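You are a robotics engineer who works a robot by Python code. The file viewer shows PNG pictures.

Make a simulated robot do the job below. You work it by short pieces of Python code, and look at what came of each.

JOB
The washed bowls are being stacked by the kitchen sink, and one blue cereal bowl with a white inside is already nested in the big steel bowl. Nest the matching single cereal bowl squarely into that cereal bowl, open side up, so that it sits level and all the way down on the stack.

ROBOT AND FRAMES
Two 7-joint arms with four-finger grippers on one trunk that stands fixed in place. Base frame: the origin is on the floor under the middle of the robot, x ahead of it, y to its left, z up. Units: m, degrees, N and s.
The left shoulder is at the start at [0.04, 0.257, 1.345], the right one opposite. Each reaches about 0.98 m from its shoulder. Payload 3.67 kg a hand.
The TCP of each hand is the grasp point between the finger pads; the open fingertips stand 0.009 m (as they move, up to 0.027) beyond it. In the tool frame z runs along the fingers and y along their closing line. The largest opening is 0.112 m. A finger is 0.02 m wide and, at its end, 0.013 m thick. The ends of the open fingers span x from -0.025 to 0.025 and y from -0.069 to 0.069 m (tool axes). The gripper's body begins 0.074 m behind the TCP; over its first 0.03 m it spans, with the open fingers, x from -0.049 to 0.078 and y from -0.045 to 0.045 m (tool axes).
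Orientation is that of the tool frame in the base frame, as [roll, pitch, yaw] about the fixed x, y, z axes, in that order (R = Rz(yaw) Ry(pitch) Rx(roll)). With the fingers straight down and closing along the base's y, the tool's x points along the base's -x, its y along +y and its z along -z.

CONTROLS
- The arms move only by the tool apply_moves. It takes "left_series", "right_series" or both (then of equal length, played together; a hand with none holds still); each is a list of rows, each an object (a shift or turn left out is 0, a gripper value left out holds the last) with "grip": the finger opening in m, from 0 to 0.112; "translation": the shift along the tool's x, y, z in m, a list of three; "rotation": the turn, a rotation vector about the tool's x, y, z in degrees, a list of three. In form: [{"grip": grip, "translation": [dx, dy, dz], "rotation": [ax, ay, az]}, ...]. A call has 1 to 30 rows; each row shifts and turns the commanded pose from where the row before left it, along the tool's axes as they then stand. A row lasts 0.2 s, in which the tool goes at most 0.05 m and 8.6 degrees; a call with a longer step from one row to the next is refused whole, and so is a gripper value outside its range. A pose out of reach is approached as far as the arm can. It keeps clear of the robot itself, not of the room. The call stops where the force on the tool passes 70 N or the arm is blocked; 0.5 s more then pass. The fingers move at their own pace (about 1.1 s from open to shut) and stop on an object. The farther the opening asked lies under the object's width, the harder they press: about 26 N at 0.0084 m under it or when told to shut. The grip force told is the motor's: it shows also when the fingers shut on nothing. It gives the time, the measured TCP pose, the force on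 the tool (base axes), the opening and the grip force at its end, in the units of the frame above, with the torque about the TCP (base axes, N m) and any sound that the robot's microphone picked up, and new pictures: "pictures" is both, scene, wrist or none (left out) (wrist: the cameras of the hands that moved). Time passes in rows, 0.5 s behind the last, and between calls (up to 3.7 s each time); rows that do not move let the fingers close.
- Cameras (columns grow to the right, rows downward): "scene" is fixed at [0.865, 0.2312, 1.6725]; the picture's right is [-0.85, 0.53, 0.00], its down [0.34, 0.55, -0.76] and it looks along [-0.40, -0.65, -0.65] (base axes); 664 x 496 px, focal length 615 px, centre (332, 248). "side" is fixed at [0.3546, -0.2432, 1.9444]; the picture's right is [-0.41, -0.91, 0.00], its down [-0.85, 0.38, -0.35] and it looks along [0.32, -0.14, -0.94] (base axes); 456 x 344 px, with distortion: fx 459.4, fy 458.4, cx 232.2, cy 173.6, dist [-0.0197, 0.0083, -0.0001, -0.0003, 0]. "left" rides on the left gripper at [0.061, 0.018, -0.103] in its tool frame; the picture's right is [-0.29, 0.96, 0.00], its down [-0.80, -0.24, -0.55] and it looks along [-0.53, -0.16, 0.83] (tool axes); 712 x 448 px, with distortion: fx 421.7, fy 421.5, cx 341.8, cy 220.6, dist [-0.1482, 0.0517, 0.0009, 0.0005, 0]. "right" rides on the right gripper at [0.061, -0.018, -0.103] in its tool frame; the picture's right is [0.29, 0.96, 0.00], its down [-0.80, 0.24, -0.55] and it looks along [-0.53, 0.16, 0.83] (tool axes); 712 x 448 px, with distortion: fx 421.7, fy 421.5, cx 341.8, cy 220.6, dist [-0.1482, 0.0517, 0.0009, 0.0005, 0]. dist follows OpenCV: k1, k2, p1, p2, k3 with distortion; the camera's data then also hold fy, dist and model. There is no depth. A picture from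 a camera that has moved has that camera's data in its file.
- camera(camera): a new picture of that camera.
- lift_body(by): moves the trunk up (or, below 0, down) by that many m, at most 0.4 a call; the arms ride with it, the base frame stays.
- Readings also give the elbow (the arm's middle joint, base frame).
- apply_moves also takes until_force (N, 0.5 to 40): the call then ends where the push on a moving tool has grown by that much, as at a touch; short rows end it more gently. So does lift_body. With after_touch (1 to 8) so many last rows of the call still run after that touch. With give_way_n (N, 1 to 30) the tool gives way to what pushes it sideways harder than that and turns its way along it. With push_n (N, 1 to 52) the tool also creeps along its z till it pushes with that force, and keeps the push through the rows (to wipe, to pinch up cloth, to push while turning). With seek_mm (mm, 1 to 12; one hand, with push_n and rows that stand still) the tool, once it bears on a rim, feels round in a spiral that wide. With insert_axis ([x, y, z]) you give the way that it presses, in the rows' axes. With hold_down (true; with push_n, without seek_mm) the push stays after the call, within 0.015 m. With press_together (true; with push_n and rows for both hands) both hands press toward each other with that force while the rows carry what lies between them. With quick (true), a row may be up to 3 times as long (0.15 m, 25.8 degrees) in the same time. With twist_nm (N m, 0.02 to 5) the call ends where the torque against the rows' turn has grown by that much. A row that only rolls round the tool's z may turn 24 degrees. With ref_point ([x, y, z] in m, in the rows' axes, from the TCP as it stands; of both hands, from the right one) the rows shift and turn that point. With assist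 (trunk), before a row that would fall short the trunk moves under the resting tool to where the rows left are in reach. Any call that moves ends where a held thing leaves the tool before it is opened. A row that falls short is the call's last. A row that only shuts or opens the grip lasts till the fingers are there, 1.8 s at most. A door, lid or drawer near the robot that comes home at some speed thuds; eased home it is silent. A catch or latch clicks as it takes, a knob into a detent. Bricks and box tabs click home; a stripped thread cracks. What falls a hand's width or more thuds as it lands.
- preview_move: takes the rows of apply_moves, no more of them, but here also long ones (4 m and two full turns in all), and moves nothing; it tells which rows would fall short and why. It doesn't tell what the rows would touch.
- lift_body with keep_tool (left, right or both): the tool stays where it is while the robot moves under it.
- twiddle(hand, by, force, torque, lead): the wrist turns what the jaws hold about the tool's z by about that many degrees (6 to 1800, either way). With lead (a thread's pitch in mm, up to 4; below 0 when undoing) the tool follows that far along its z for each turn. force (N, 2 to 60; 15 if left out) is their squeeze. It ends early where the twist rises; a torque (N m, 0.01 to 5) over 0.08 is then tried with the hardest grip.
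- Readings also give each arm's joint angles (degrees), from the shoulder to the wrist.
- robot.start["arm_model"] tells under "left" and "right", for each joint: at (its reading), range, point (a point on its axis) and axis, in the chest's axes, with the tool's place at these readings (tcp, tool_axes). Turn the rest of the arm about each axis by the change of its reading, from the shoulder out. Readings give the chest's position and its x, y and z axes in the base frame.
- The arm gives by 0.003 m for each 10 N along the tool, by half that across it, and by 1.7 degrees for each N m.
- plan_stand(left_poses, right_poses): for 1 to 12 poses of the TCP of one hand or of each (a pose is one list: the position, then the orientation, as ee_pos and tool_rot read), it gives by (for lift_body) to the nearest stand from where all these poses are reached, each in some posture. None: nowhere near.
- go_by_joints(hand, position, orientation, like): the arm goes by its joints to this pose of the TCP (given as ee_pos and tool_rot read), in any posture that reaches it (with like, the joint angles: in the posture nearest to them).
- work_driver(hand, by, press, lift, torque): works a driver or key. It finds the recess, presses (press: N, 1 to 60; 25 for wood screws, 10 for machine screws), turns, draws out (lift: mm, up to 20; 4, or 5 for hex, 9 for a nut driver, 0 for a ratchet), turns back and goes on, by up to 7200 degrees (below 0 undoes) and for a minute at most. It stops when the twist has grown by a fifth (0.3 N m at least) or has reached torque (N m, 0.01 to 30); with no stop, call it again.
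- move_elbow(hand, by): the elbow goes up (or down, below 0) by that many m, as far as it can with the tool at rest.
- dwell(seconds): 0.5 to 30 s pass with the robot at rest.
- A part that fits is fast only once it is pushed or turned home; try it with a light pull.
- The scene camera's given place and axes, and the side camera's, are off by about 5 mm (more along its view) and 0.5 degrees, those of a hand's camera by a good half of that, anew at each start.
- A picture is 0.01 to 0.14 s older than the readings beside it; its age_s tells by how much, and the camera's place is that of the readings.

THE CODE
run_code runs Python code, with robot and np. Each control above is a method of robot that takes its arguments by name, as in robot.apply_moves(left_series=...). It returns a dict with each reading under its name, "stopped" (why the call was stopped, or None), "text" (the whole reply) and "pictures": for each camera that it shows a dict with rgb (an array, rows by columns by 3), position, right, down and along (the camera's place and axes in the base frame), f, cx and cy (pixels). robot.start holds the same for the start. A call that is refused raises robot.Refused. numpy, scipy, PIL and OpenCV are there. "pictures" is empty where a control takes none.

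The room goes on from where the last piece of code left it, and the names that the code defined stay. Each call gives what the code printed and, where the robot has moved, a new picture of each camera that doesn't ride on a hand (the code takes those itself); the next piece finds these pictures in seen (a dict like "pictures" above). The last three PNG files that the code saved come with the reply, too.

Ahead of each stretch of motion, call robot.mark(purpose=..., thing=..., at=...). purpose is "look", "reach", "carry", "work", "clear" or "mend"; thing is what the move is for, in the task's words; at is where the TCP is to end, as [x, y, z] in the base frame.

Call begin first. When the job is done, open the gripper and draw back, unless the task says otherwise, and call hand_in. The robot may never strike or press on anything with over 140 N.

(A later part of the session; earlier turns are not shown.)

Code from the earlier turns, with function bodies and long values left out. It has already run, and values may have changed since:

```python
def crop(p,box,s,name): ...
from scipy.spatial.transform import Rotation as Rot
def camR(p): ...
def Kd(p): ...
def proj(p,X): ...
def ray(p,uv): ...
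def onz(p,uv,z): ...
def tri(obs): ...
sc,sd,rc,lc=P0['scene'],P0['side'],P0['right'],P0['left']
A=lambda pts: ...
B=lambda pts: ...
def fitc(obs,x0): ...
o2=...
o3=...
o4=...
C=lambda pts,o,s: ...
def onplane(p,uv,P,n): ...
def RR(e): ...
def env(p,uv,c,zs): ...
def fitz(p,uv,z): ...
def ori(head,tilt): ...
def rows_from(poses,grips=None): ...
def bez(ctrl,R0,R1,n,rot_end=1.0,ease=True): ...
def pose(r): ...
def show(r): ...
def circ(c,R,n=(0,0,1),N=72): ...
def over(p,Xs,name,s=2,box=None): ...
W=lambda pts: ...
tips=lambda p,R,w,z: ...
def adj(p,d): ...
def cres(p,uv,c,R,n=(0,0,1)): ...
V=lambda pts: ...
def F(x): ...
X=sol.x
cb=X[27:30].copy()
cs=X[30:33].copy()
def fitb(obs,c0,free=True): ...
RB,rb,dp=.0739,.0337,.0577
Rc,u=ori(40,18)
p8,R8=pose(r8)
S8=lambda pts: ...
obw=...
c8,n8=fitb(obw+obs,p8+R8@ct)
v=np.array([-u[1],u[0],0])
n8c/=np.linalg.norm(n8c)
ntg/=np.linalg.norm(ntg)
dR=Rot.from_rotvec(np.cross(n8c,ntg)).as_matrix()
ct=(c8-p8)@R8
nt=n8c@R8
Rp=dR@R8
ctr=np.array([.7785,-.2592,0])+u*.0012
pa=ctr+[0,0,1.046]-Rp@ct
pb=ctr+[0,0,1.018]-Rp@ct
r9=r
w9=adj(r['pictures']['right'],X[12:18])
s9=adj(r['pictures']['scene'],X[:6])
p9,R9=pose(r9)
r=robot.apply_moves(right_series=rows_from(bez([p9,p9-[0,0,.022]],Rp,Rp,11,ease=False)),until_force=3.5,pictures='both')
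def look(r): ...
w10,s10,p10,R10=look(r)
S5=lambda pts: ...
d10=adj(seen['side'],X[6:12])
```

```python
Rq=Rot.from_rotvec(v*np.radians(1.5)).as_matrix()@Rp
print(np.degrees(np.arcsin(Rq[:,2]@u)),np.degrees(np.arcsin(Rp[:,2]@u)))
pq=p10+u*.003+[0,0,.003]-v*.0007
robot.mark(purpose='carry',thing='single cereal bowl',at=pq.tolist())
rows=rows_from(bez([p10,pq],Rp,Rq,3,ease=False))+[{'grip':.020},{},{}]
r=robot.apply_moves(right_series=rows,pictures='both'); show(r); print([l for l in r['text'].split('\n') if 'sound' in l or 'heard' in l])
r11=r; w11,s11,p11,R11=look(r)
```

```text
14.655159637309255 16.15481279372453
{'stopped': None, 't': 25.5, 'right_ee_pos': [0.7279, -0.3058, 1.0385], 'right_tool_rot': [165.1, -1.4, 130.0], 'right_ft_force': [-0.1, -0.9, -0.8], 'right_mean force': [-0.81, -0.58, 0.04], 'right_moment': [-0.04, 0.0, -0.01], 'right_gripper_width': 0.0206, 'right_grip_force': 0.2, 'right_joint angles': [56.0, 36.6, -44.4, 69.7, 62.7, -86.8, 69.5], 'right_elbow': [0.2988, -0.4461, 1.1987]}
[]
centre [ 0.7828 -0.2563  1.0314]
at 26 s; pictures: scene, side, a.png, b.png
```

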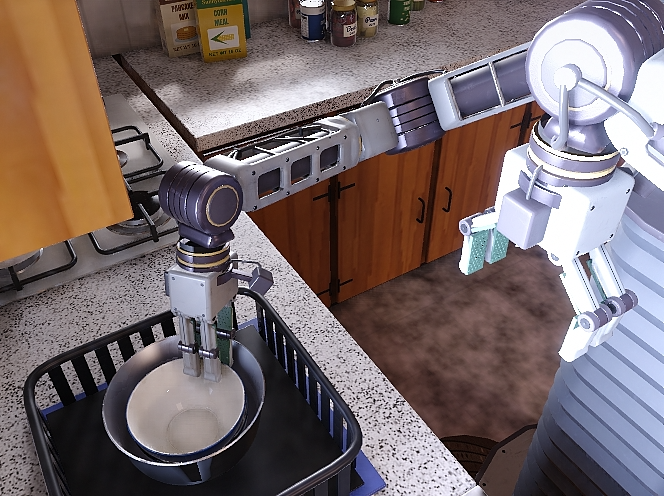

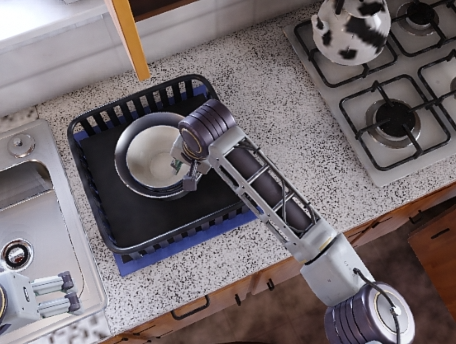

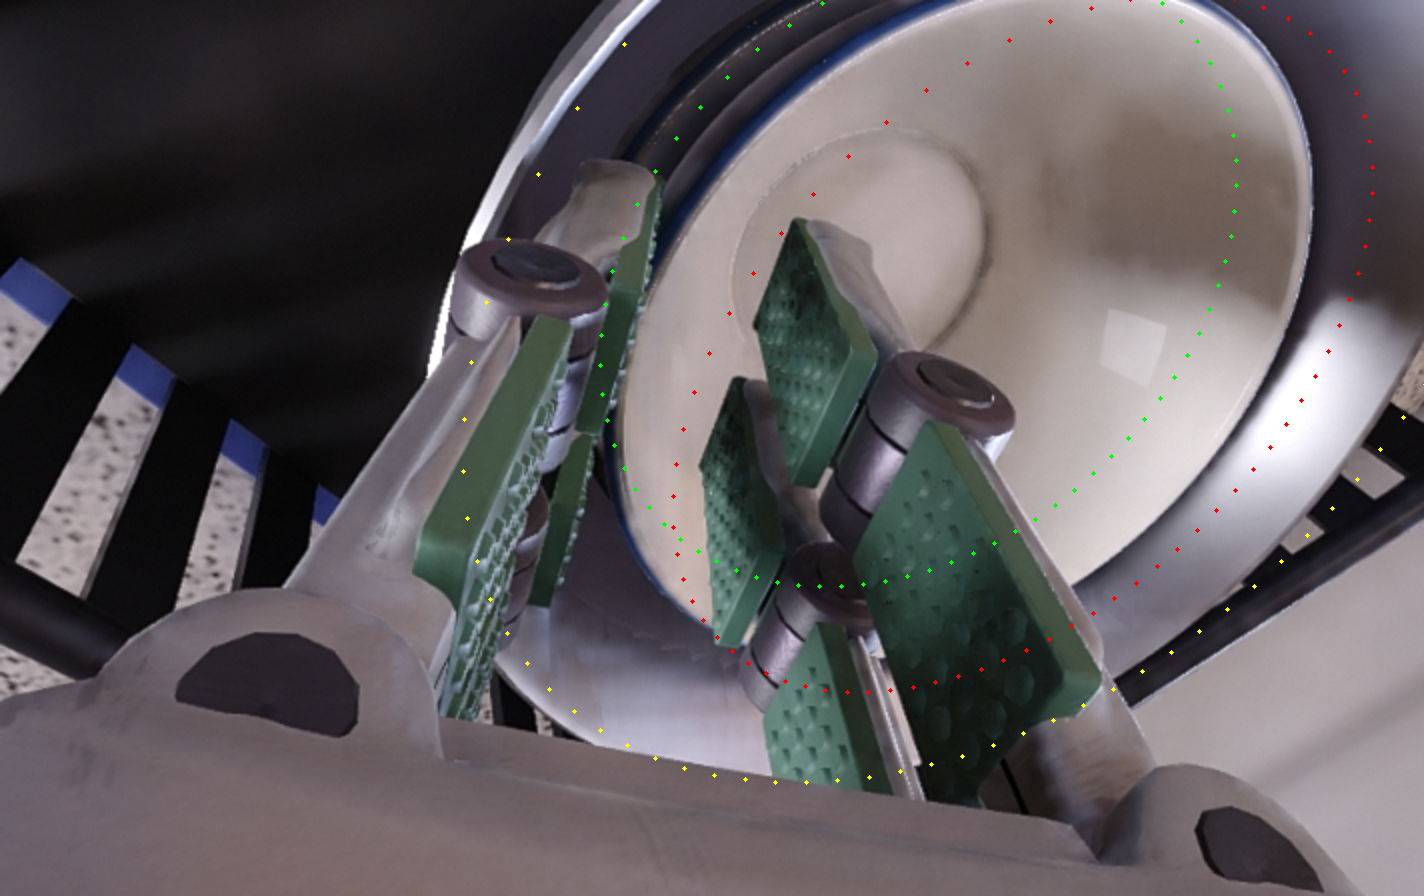

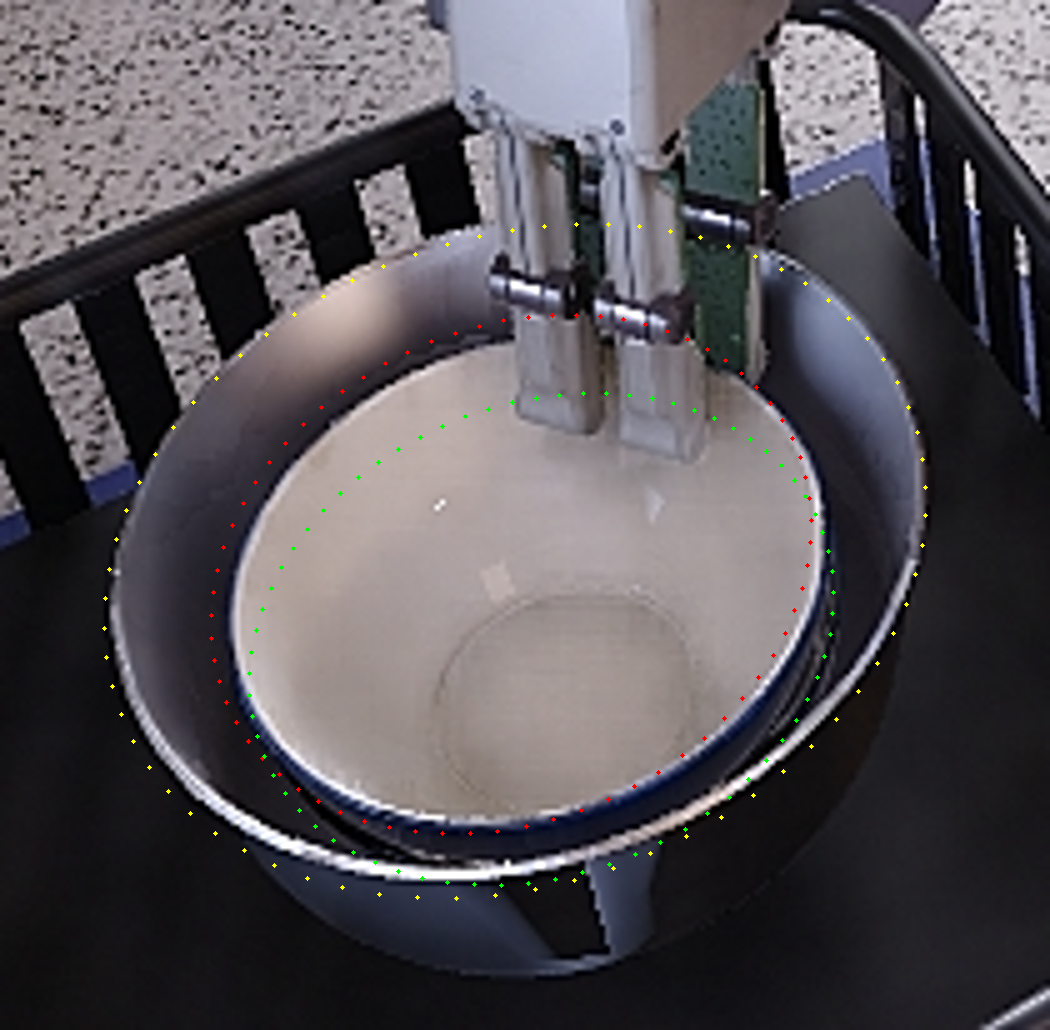

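```python
d11=adj(seen['side'],X[6:12])
print('steel')
cs2,ns2=fitb([(s11,S5([(110,600),(140,480),(250,345),(400,250),(480,226),(800,268),(880,350),(925,480),(890,633),(790,760),(630,850),(440,882),(250,843),(145,735)]),.1003,0),
 (w11,W([(426,370),(445,295),(468,235),(545,110),(640,5),(497,672),(590,742),(1140,682),(1290,545),(1410,365)]),.1003,0)],cs)
print('top')
c11,n11=fitb([(s11,S5([(229,620),(262,505),(360,395),(490,340),(765,392),(828,525),(785,672),(650,785),(470,824),(300,770)]),RB,0),(s11,S5([(435,725),(480,630),(575,594),(660,620),(693,690),(480,805)]),rb,dp),
 (w11,W([(1215,5),(1285,80),(1313,200),(1285,345),(1200,480),(1080,580),(606,450),(628,545),(690,620)]),RB,0),(w11,W([(680,230),(770,115),(870,40),(950,3)]),RB-.003,0),
 (w11,W([(732,270),(775,180),(880,128),(955,155),(987,230),(950,335)]),rb,dp)],cb+[0,0,.025])
over(d11,[circ(c11,RB,n11),circ(cs2,.1003,ns2)],'a.png',10,(100,95,220,210))
uu=u-n11*(u@n11); print('rim in tool',(c11-uu*RB-p11)@R11)
```

```text
steel
centre [ 0.7783 -0.2657  1.0346] n [-0.0247  0.0006  0.9997] tilt 1.4 along u -1.1 rms 2.26
top
centre [ 0.7769 -0.2617  1.0205] n [-0.0252  0.0001  0.9997] tilt 1.4 along u -1.1 rms 1.22
rim in tool [ 0.0018 -0.0127  0.0168]
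at 26 s; pictures: a.png
```

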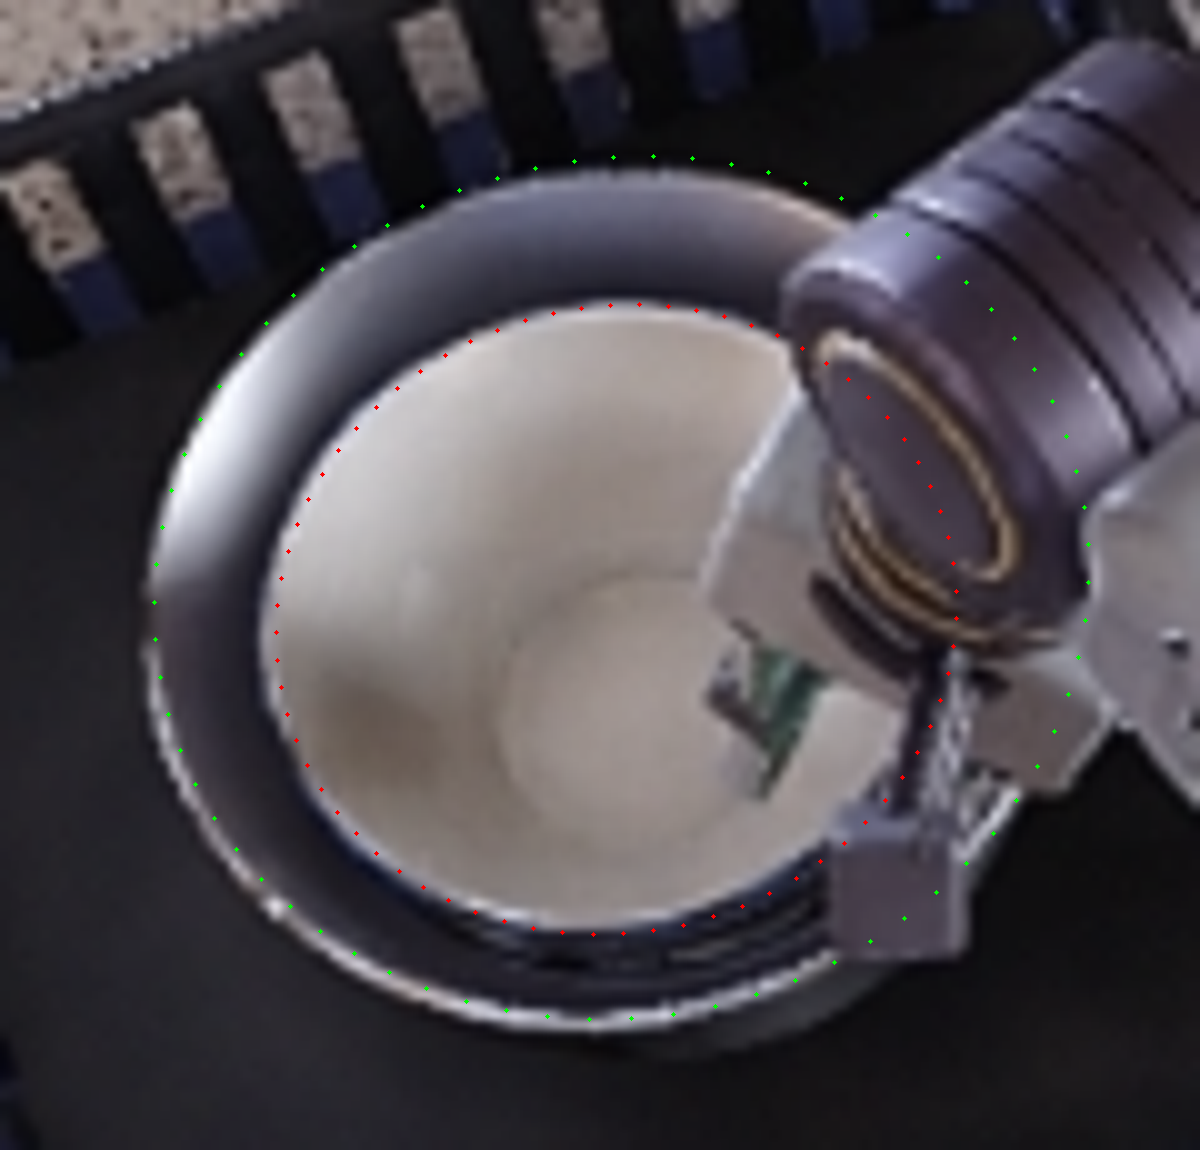

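```python
d=np.array([0,0,np.cos(np.radians(20))])-u*np.sin(np.radians(20))
pe=np.array([.62,-.42,1.19])
robot.mark(purpose='clear',thing='single cereal bowl',at=pe.tolist())
ps=bez([p11,p11+d*.06,p11+d*.13,pe],Rq,Rq,14)
g=[None]*14
k=next(i for i,(p,R) in enumerate(ps) if p[2]>1.095); g[k]=.112
r=robot.apply_moves(right_series=rows_from(ps,g),pictures='both'); show(r); print(r['text'][-300:])
r12=r
s12=adj(robot.camera(camera='scene')['pictures']['scene'],X[:6]); d12=adj(robot.camera(camera='side')['pictures']['side'],X[6:12])
w12=adj(robot.camera(camera='right')['pictures']['right'],X[12:18]); l12=adj(robot.camera(camera='left')['pictures']['left'],X[18:24])
over(s12,[],'a.png',5,(80,290,290,496)); over(d12,[],'b.png',10,(100,95,220,210)); over(w12,[],'c.png')
```

```text
{'stopped': None, 't': 28.7, 'right_ee_pos': [0.6192, -0.4203, 1.1895], 'right_tool_rot': [164.9, -1.2, 130.0], 'right_ft_force': [-0.1, 1.0, 0.0], 'right_moment': [0.01, 0.02, 0.01], 'right_gripper_width': 0.1119, 'right_grip_force': 0.0, 'right_joint angles': [52.7, 58.9, -31.7, 91.6, 77.0, -100.3, 71.1], 'right_elbow': [0.2112, -0.5512, 1.2497]}
1.7, 91.6, 77.0, -100.3, 71.1]
right_elbow: [0.2112, -0.5512, 1.2497]
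right joints allow a turn about the tool's z of: [100.0, -240.0]
trunk travel left (down, up): [-0.465, 0.049]
chest position: [0.0055, -0.0027, 1.3487]
chest axes: [[1.0, 0.0, -0.0047], [0.0, 1.0, 0.0017], [0.0047, -0.0017, 1.0]]
at 29 s; pictures: scene, side, a.png, b.png, c.png
```

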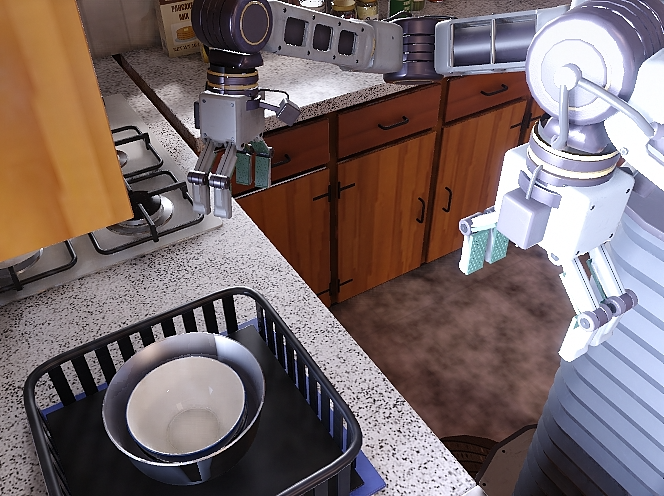

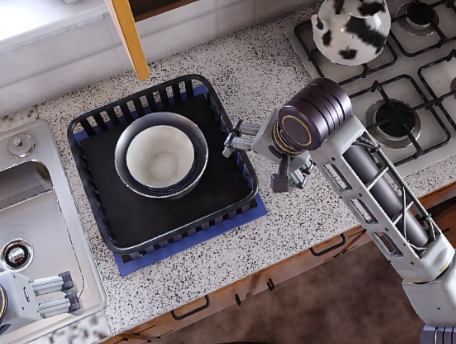

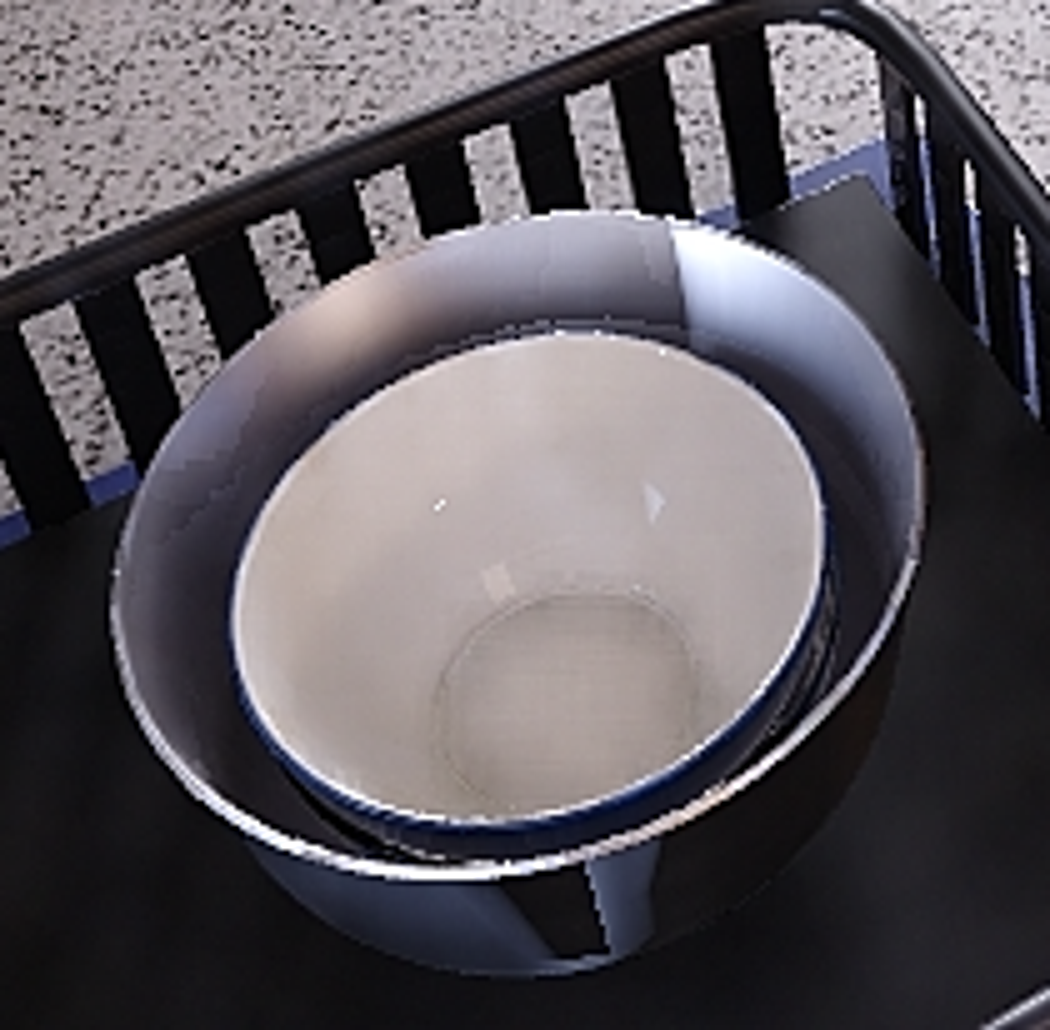

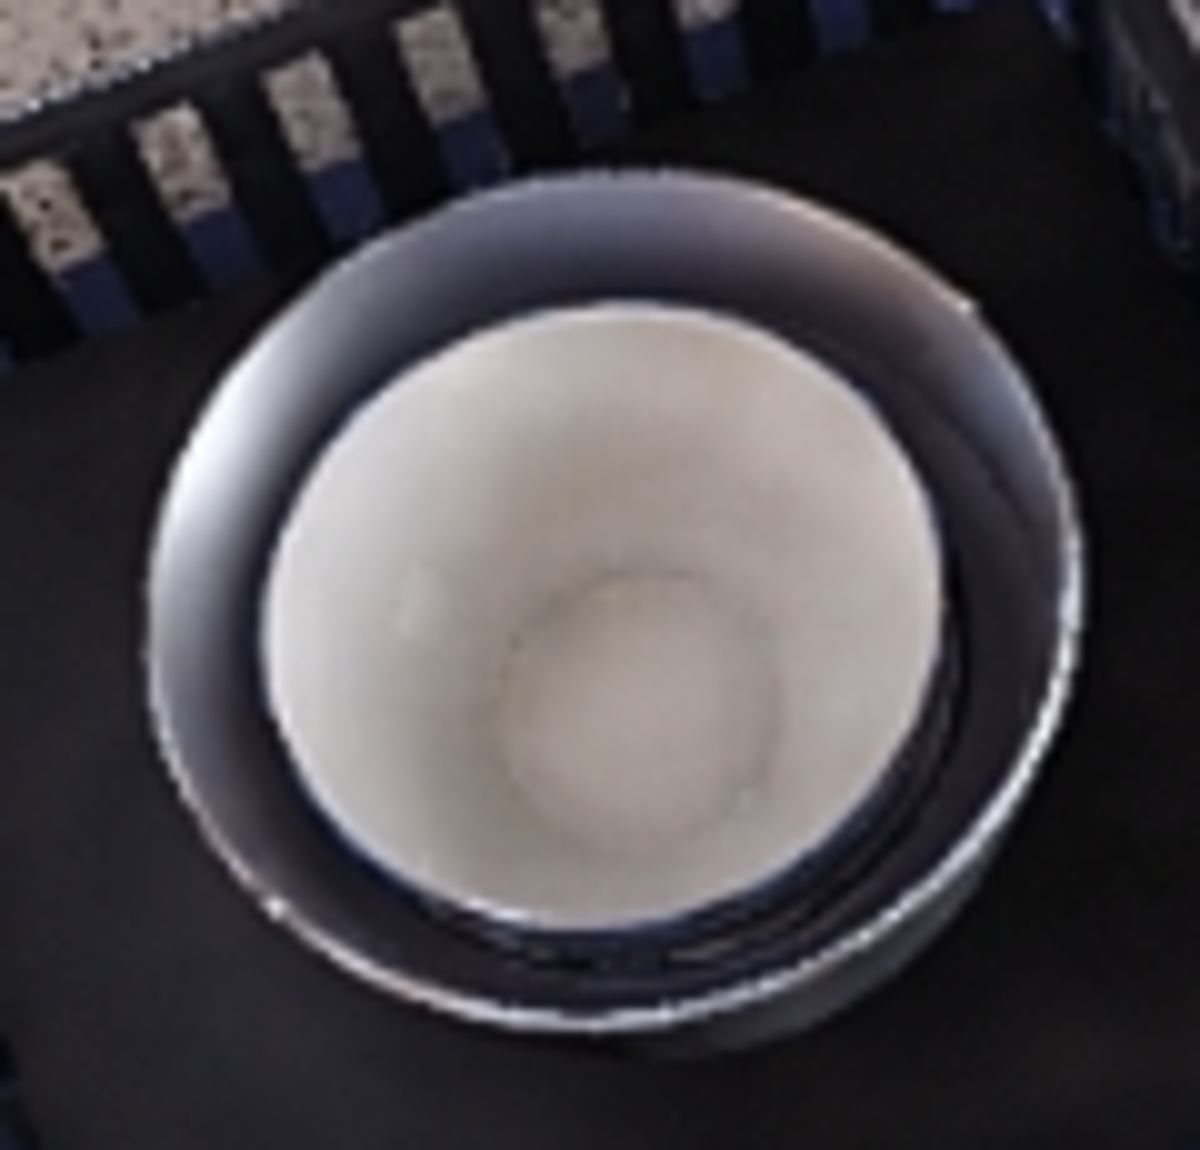

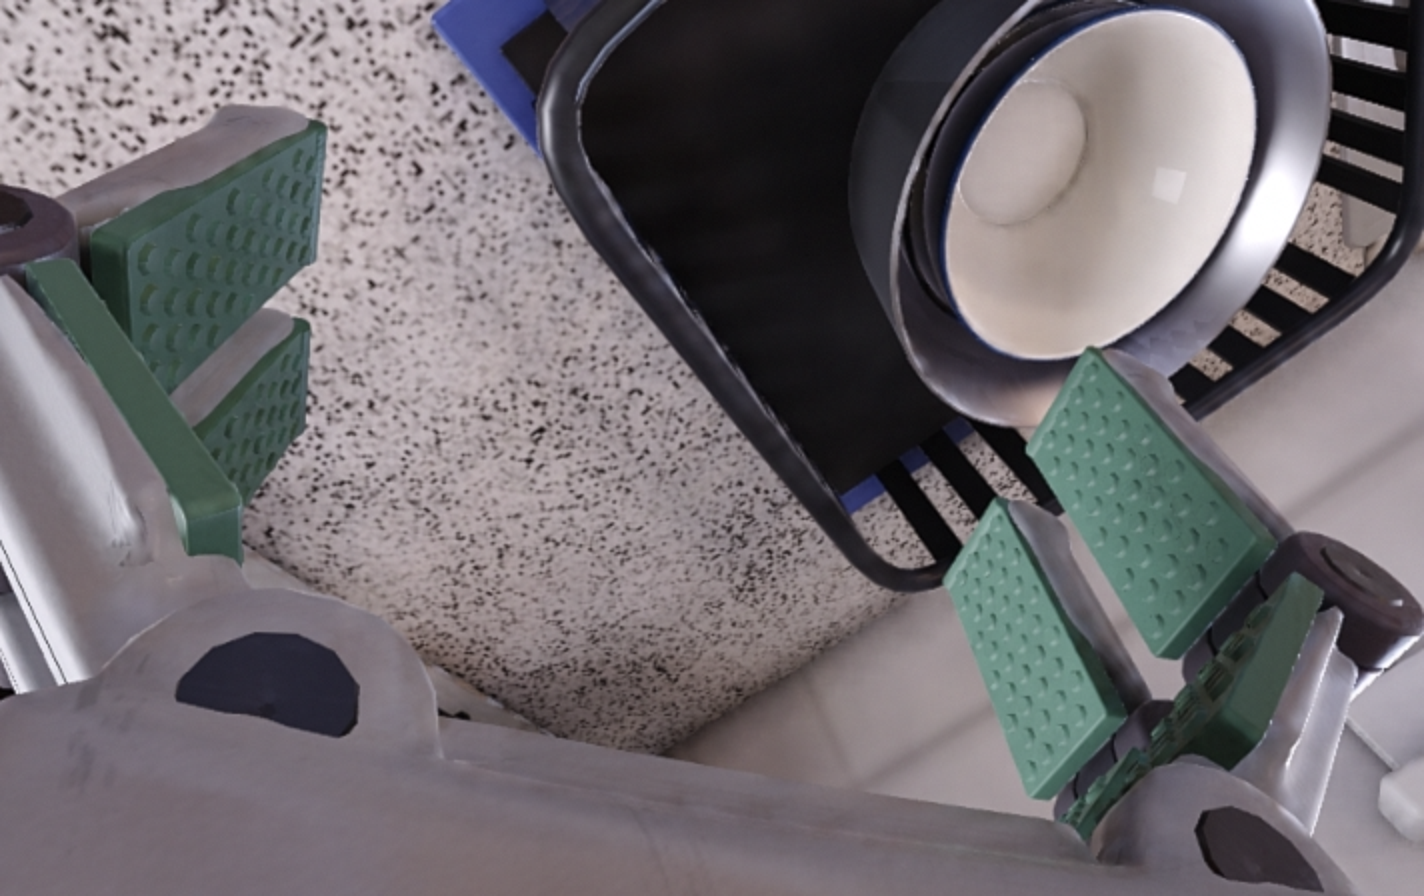

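```python
D=lambda pts:C(pts,(100,95),10)
top=[(s12,S5([(229,620),(262,505),(360,395),(490,340),(580,331),(690,348),(765,392),(828,525),(785,672),(650,785),(470,824),(300,770)]),RB,0),(s12,S5([(435,725),(480,630),(575,594),(660,620),(693,690),(480,805)]),rb,dp),
 (d12,D([(260,630),(300,480),(430,350),(630,298),(800,350),(910,470),(945,600),(900,760),(770,885),(590,932),(400,880),(295,765)]),RB,0),(d12,D([(498,715),(540,615),(640,572),(740,605),(782,700),(745,800),(640,852),(540,812)]),rb,dp)]
topw=[(w12,W([(941,250),(955,315),(1000,352),(1050,361),(1140,326),(1215,250),(1258,130),(1238,50),(1165,6)]),RB,0),(w12,W([(960,185),(1005,225),(1060,195),(1086,130),(1050,80)]),rb,dp)]
print('top');fitb(top,c11);ctp,ntp=fitb(top+topw,c11)
print('steel');cs3,ns3=fitb([(s12,S5([(110,600),(140,480),(250,345),(400,250),(590,210),(800,268),(880,350),(927,480),(890,633),(790,760),(630,850),(440,882),(250,843),(145,735)]),.1003,0),
 (d12,D([(143,630),(185,430),(350,245),(630,168),(850,220),(1010,360),(1085,580),(1030,790),(860,950),(590,1032),(350,970),(200,820)]),.1003,0)],cs)
print('start steel');c0s,_=fitb([(adj(sc,X[:6]),o3[0][1],.1003,0),(adj(sd,X[6:12]),o3[1][1],.1003,0)],cs)
print('start lower');fitb([(adj(sc,X[:6]),o2[0][1],RB,0),(adj(sd,X[6:12]),o2[1][1],RB,0),(adj(sc,X[:6]),o4[0][1],rb,dp),(adj(sd,X[6:12]),o4[1][1],rb,dp)],cb)
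low=cb+np.r_[(cs3-c0s)[:2],0]; print('lower now',low,'top-low',ctp-low)
def bright(p):
    q=dict(p); q['rgb']=(255*(p['rgb']/255.)**.5).astype(np.uint8); return q
over(bright(w12),[circ(ctp,RB,ntp),circ(low,RB)],'a.png',5,(430,0,680,220))
over(bright(d12),[circ(ctp,RB,ntp),circ(low,RB)],'b.png',10,(100,95,220,210))
over(bright(l12),[circ(ctp,RB,ntp),circ(low,RB)],'c.png',6,(120,230,310,390))
```

```text
top
centre [ 0.778  -0.259   1.0222] n [-0.0189  0.0015  0.9998] tilt 1.1 along u -0.8 rms 0.68
centre [ 0.7781 -0.261   1.0203] n [-0.0138 -0.0073  0.9999] tilt 0.9 along u -0.9 rms 0.91
steel
centre [ 0.7763 -0.2626  1.0357] n [-0.0033  0.0056  1.    ] tilt 0.4 along u 0.1 rms 0.51
start steel
centre [ 0.7784 -0.259   1.0371] n [-0.0155 -0.0019  0.9999] tilt 0.9 along u -0.7 rms 0.2
start lower
centre [ 0.7788 -0.259   0.9977] n [-0.0045 -0.0091  0.9999] tilt 0.6 along u -0.5 rms 0.57
lower now [ 0.777  -0.2626  0.9975] top-low [0.0011 0.0016 0.0229]
at 29 s; pictures: a.png, b.png, c.png
```

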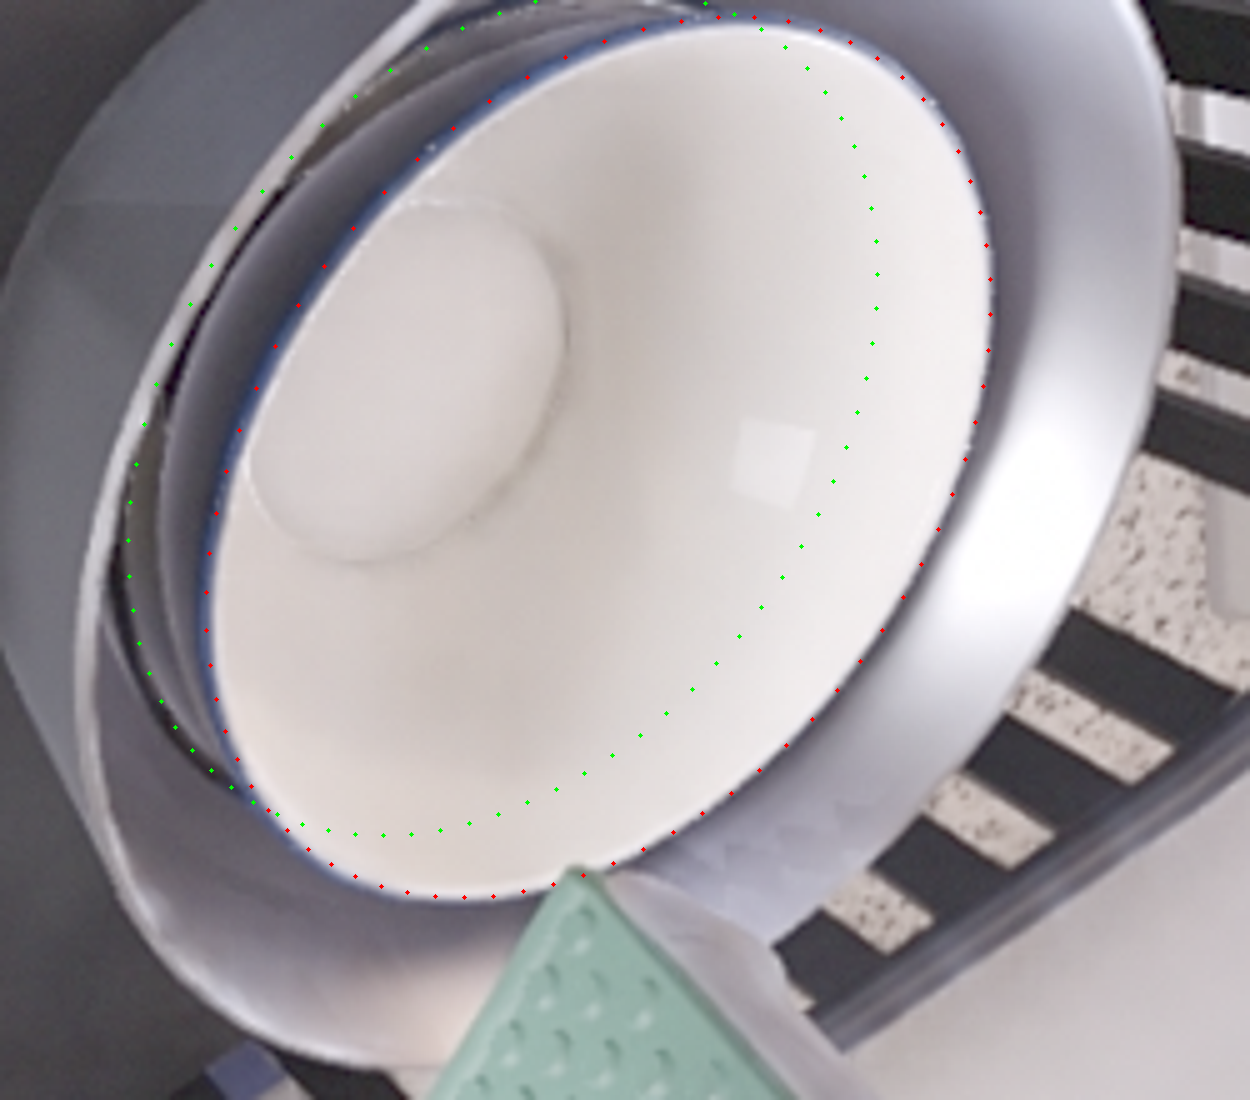

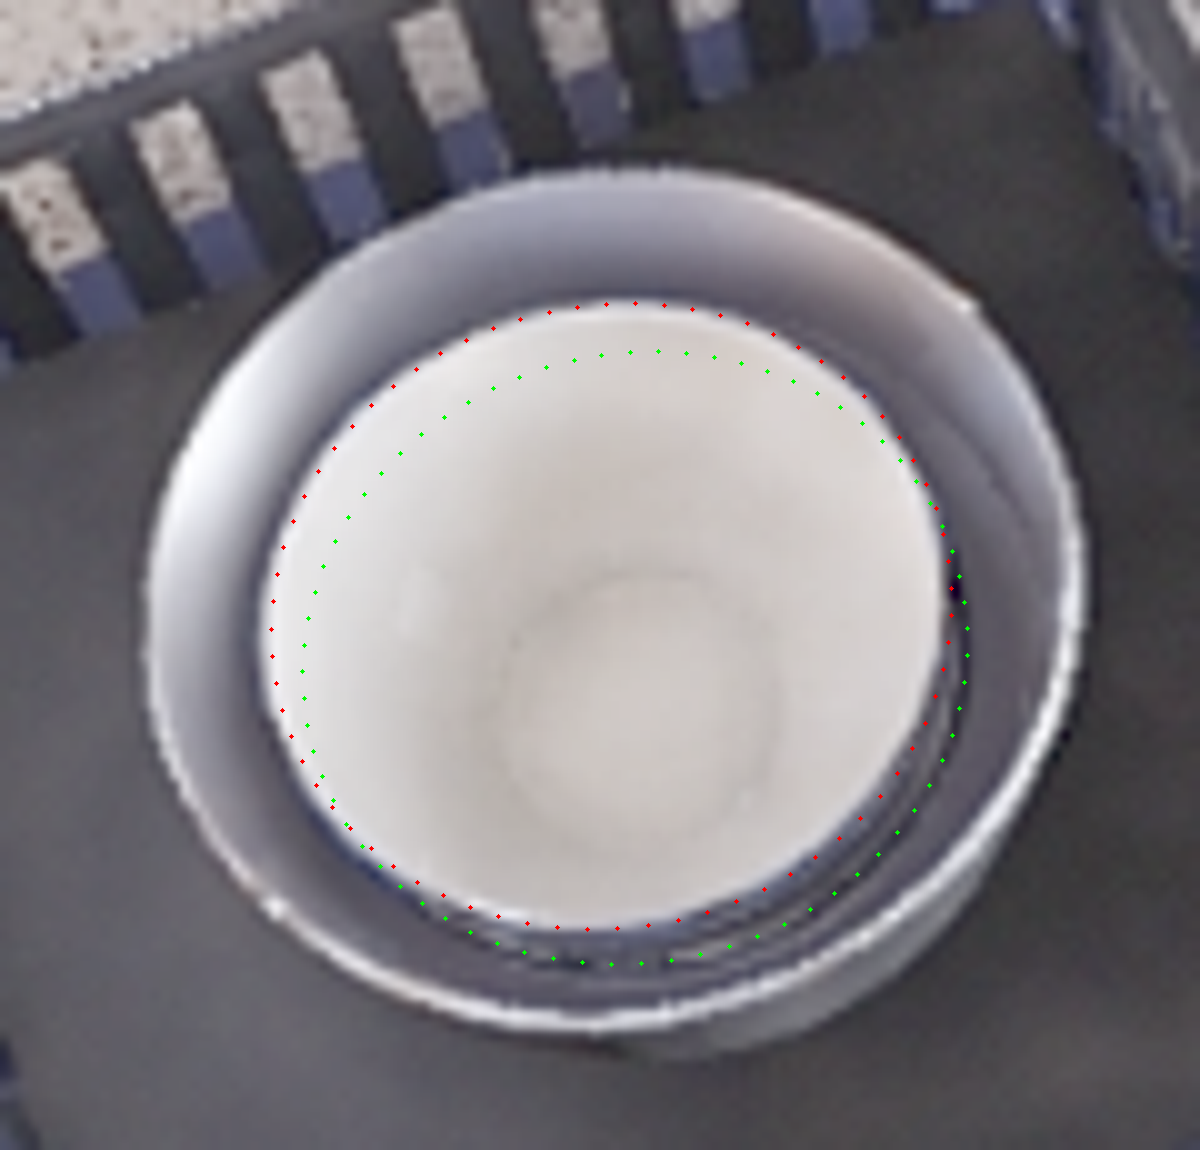

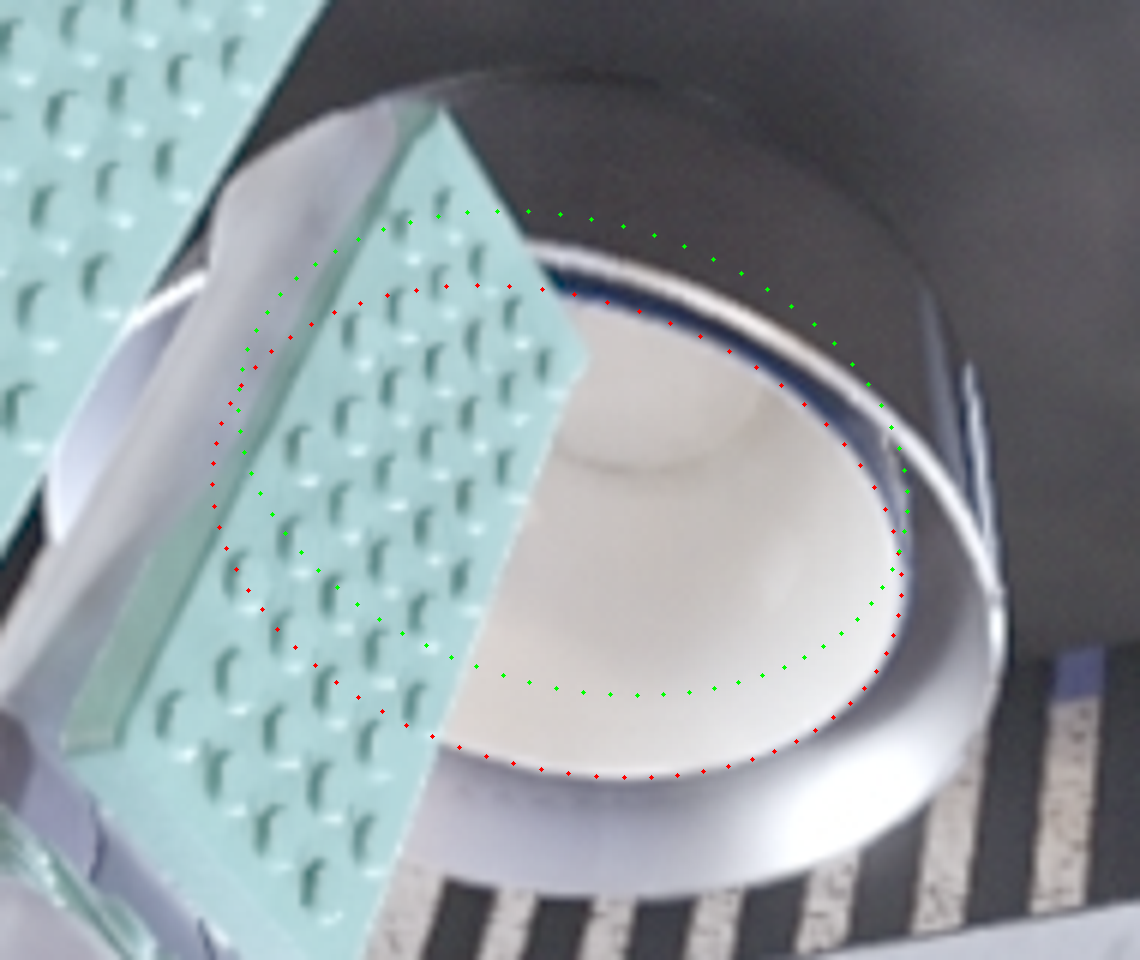

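Request:
hand_in()

```text
Handed in.
```

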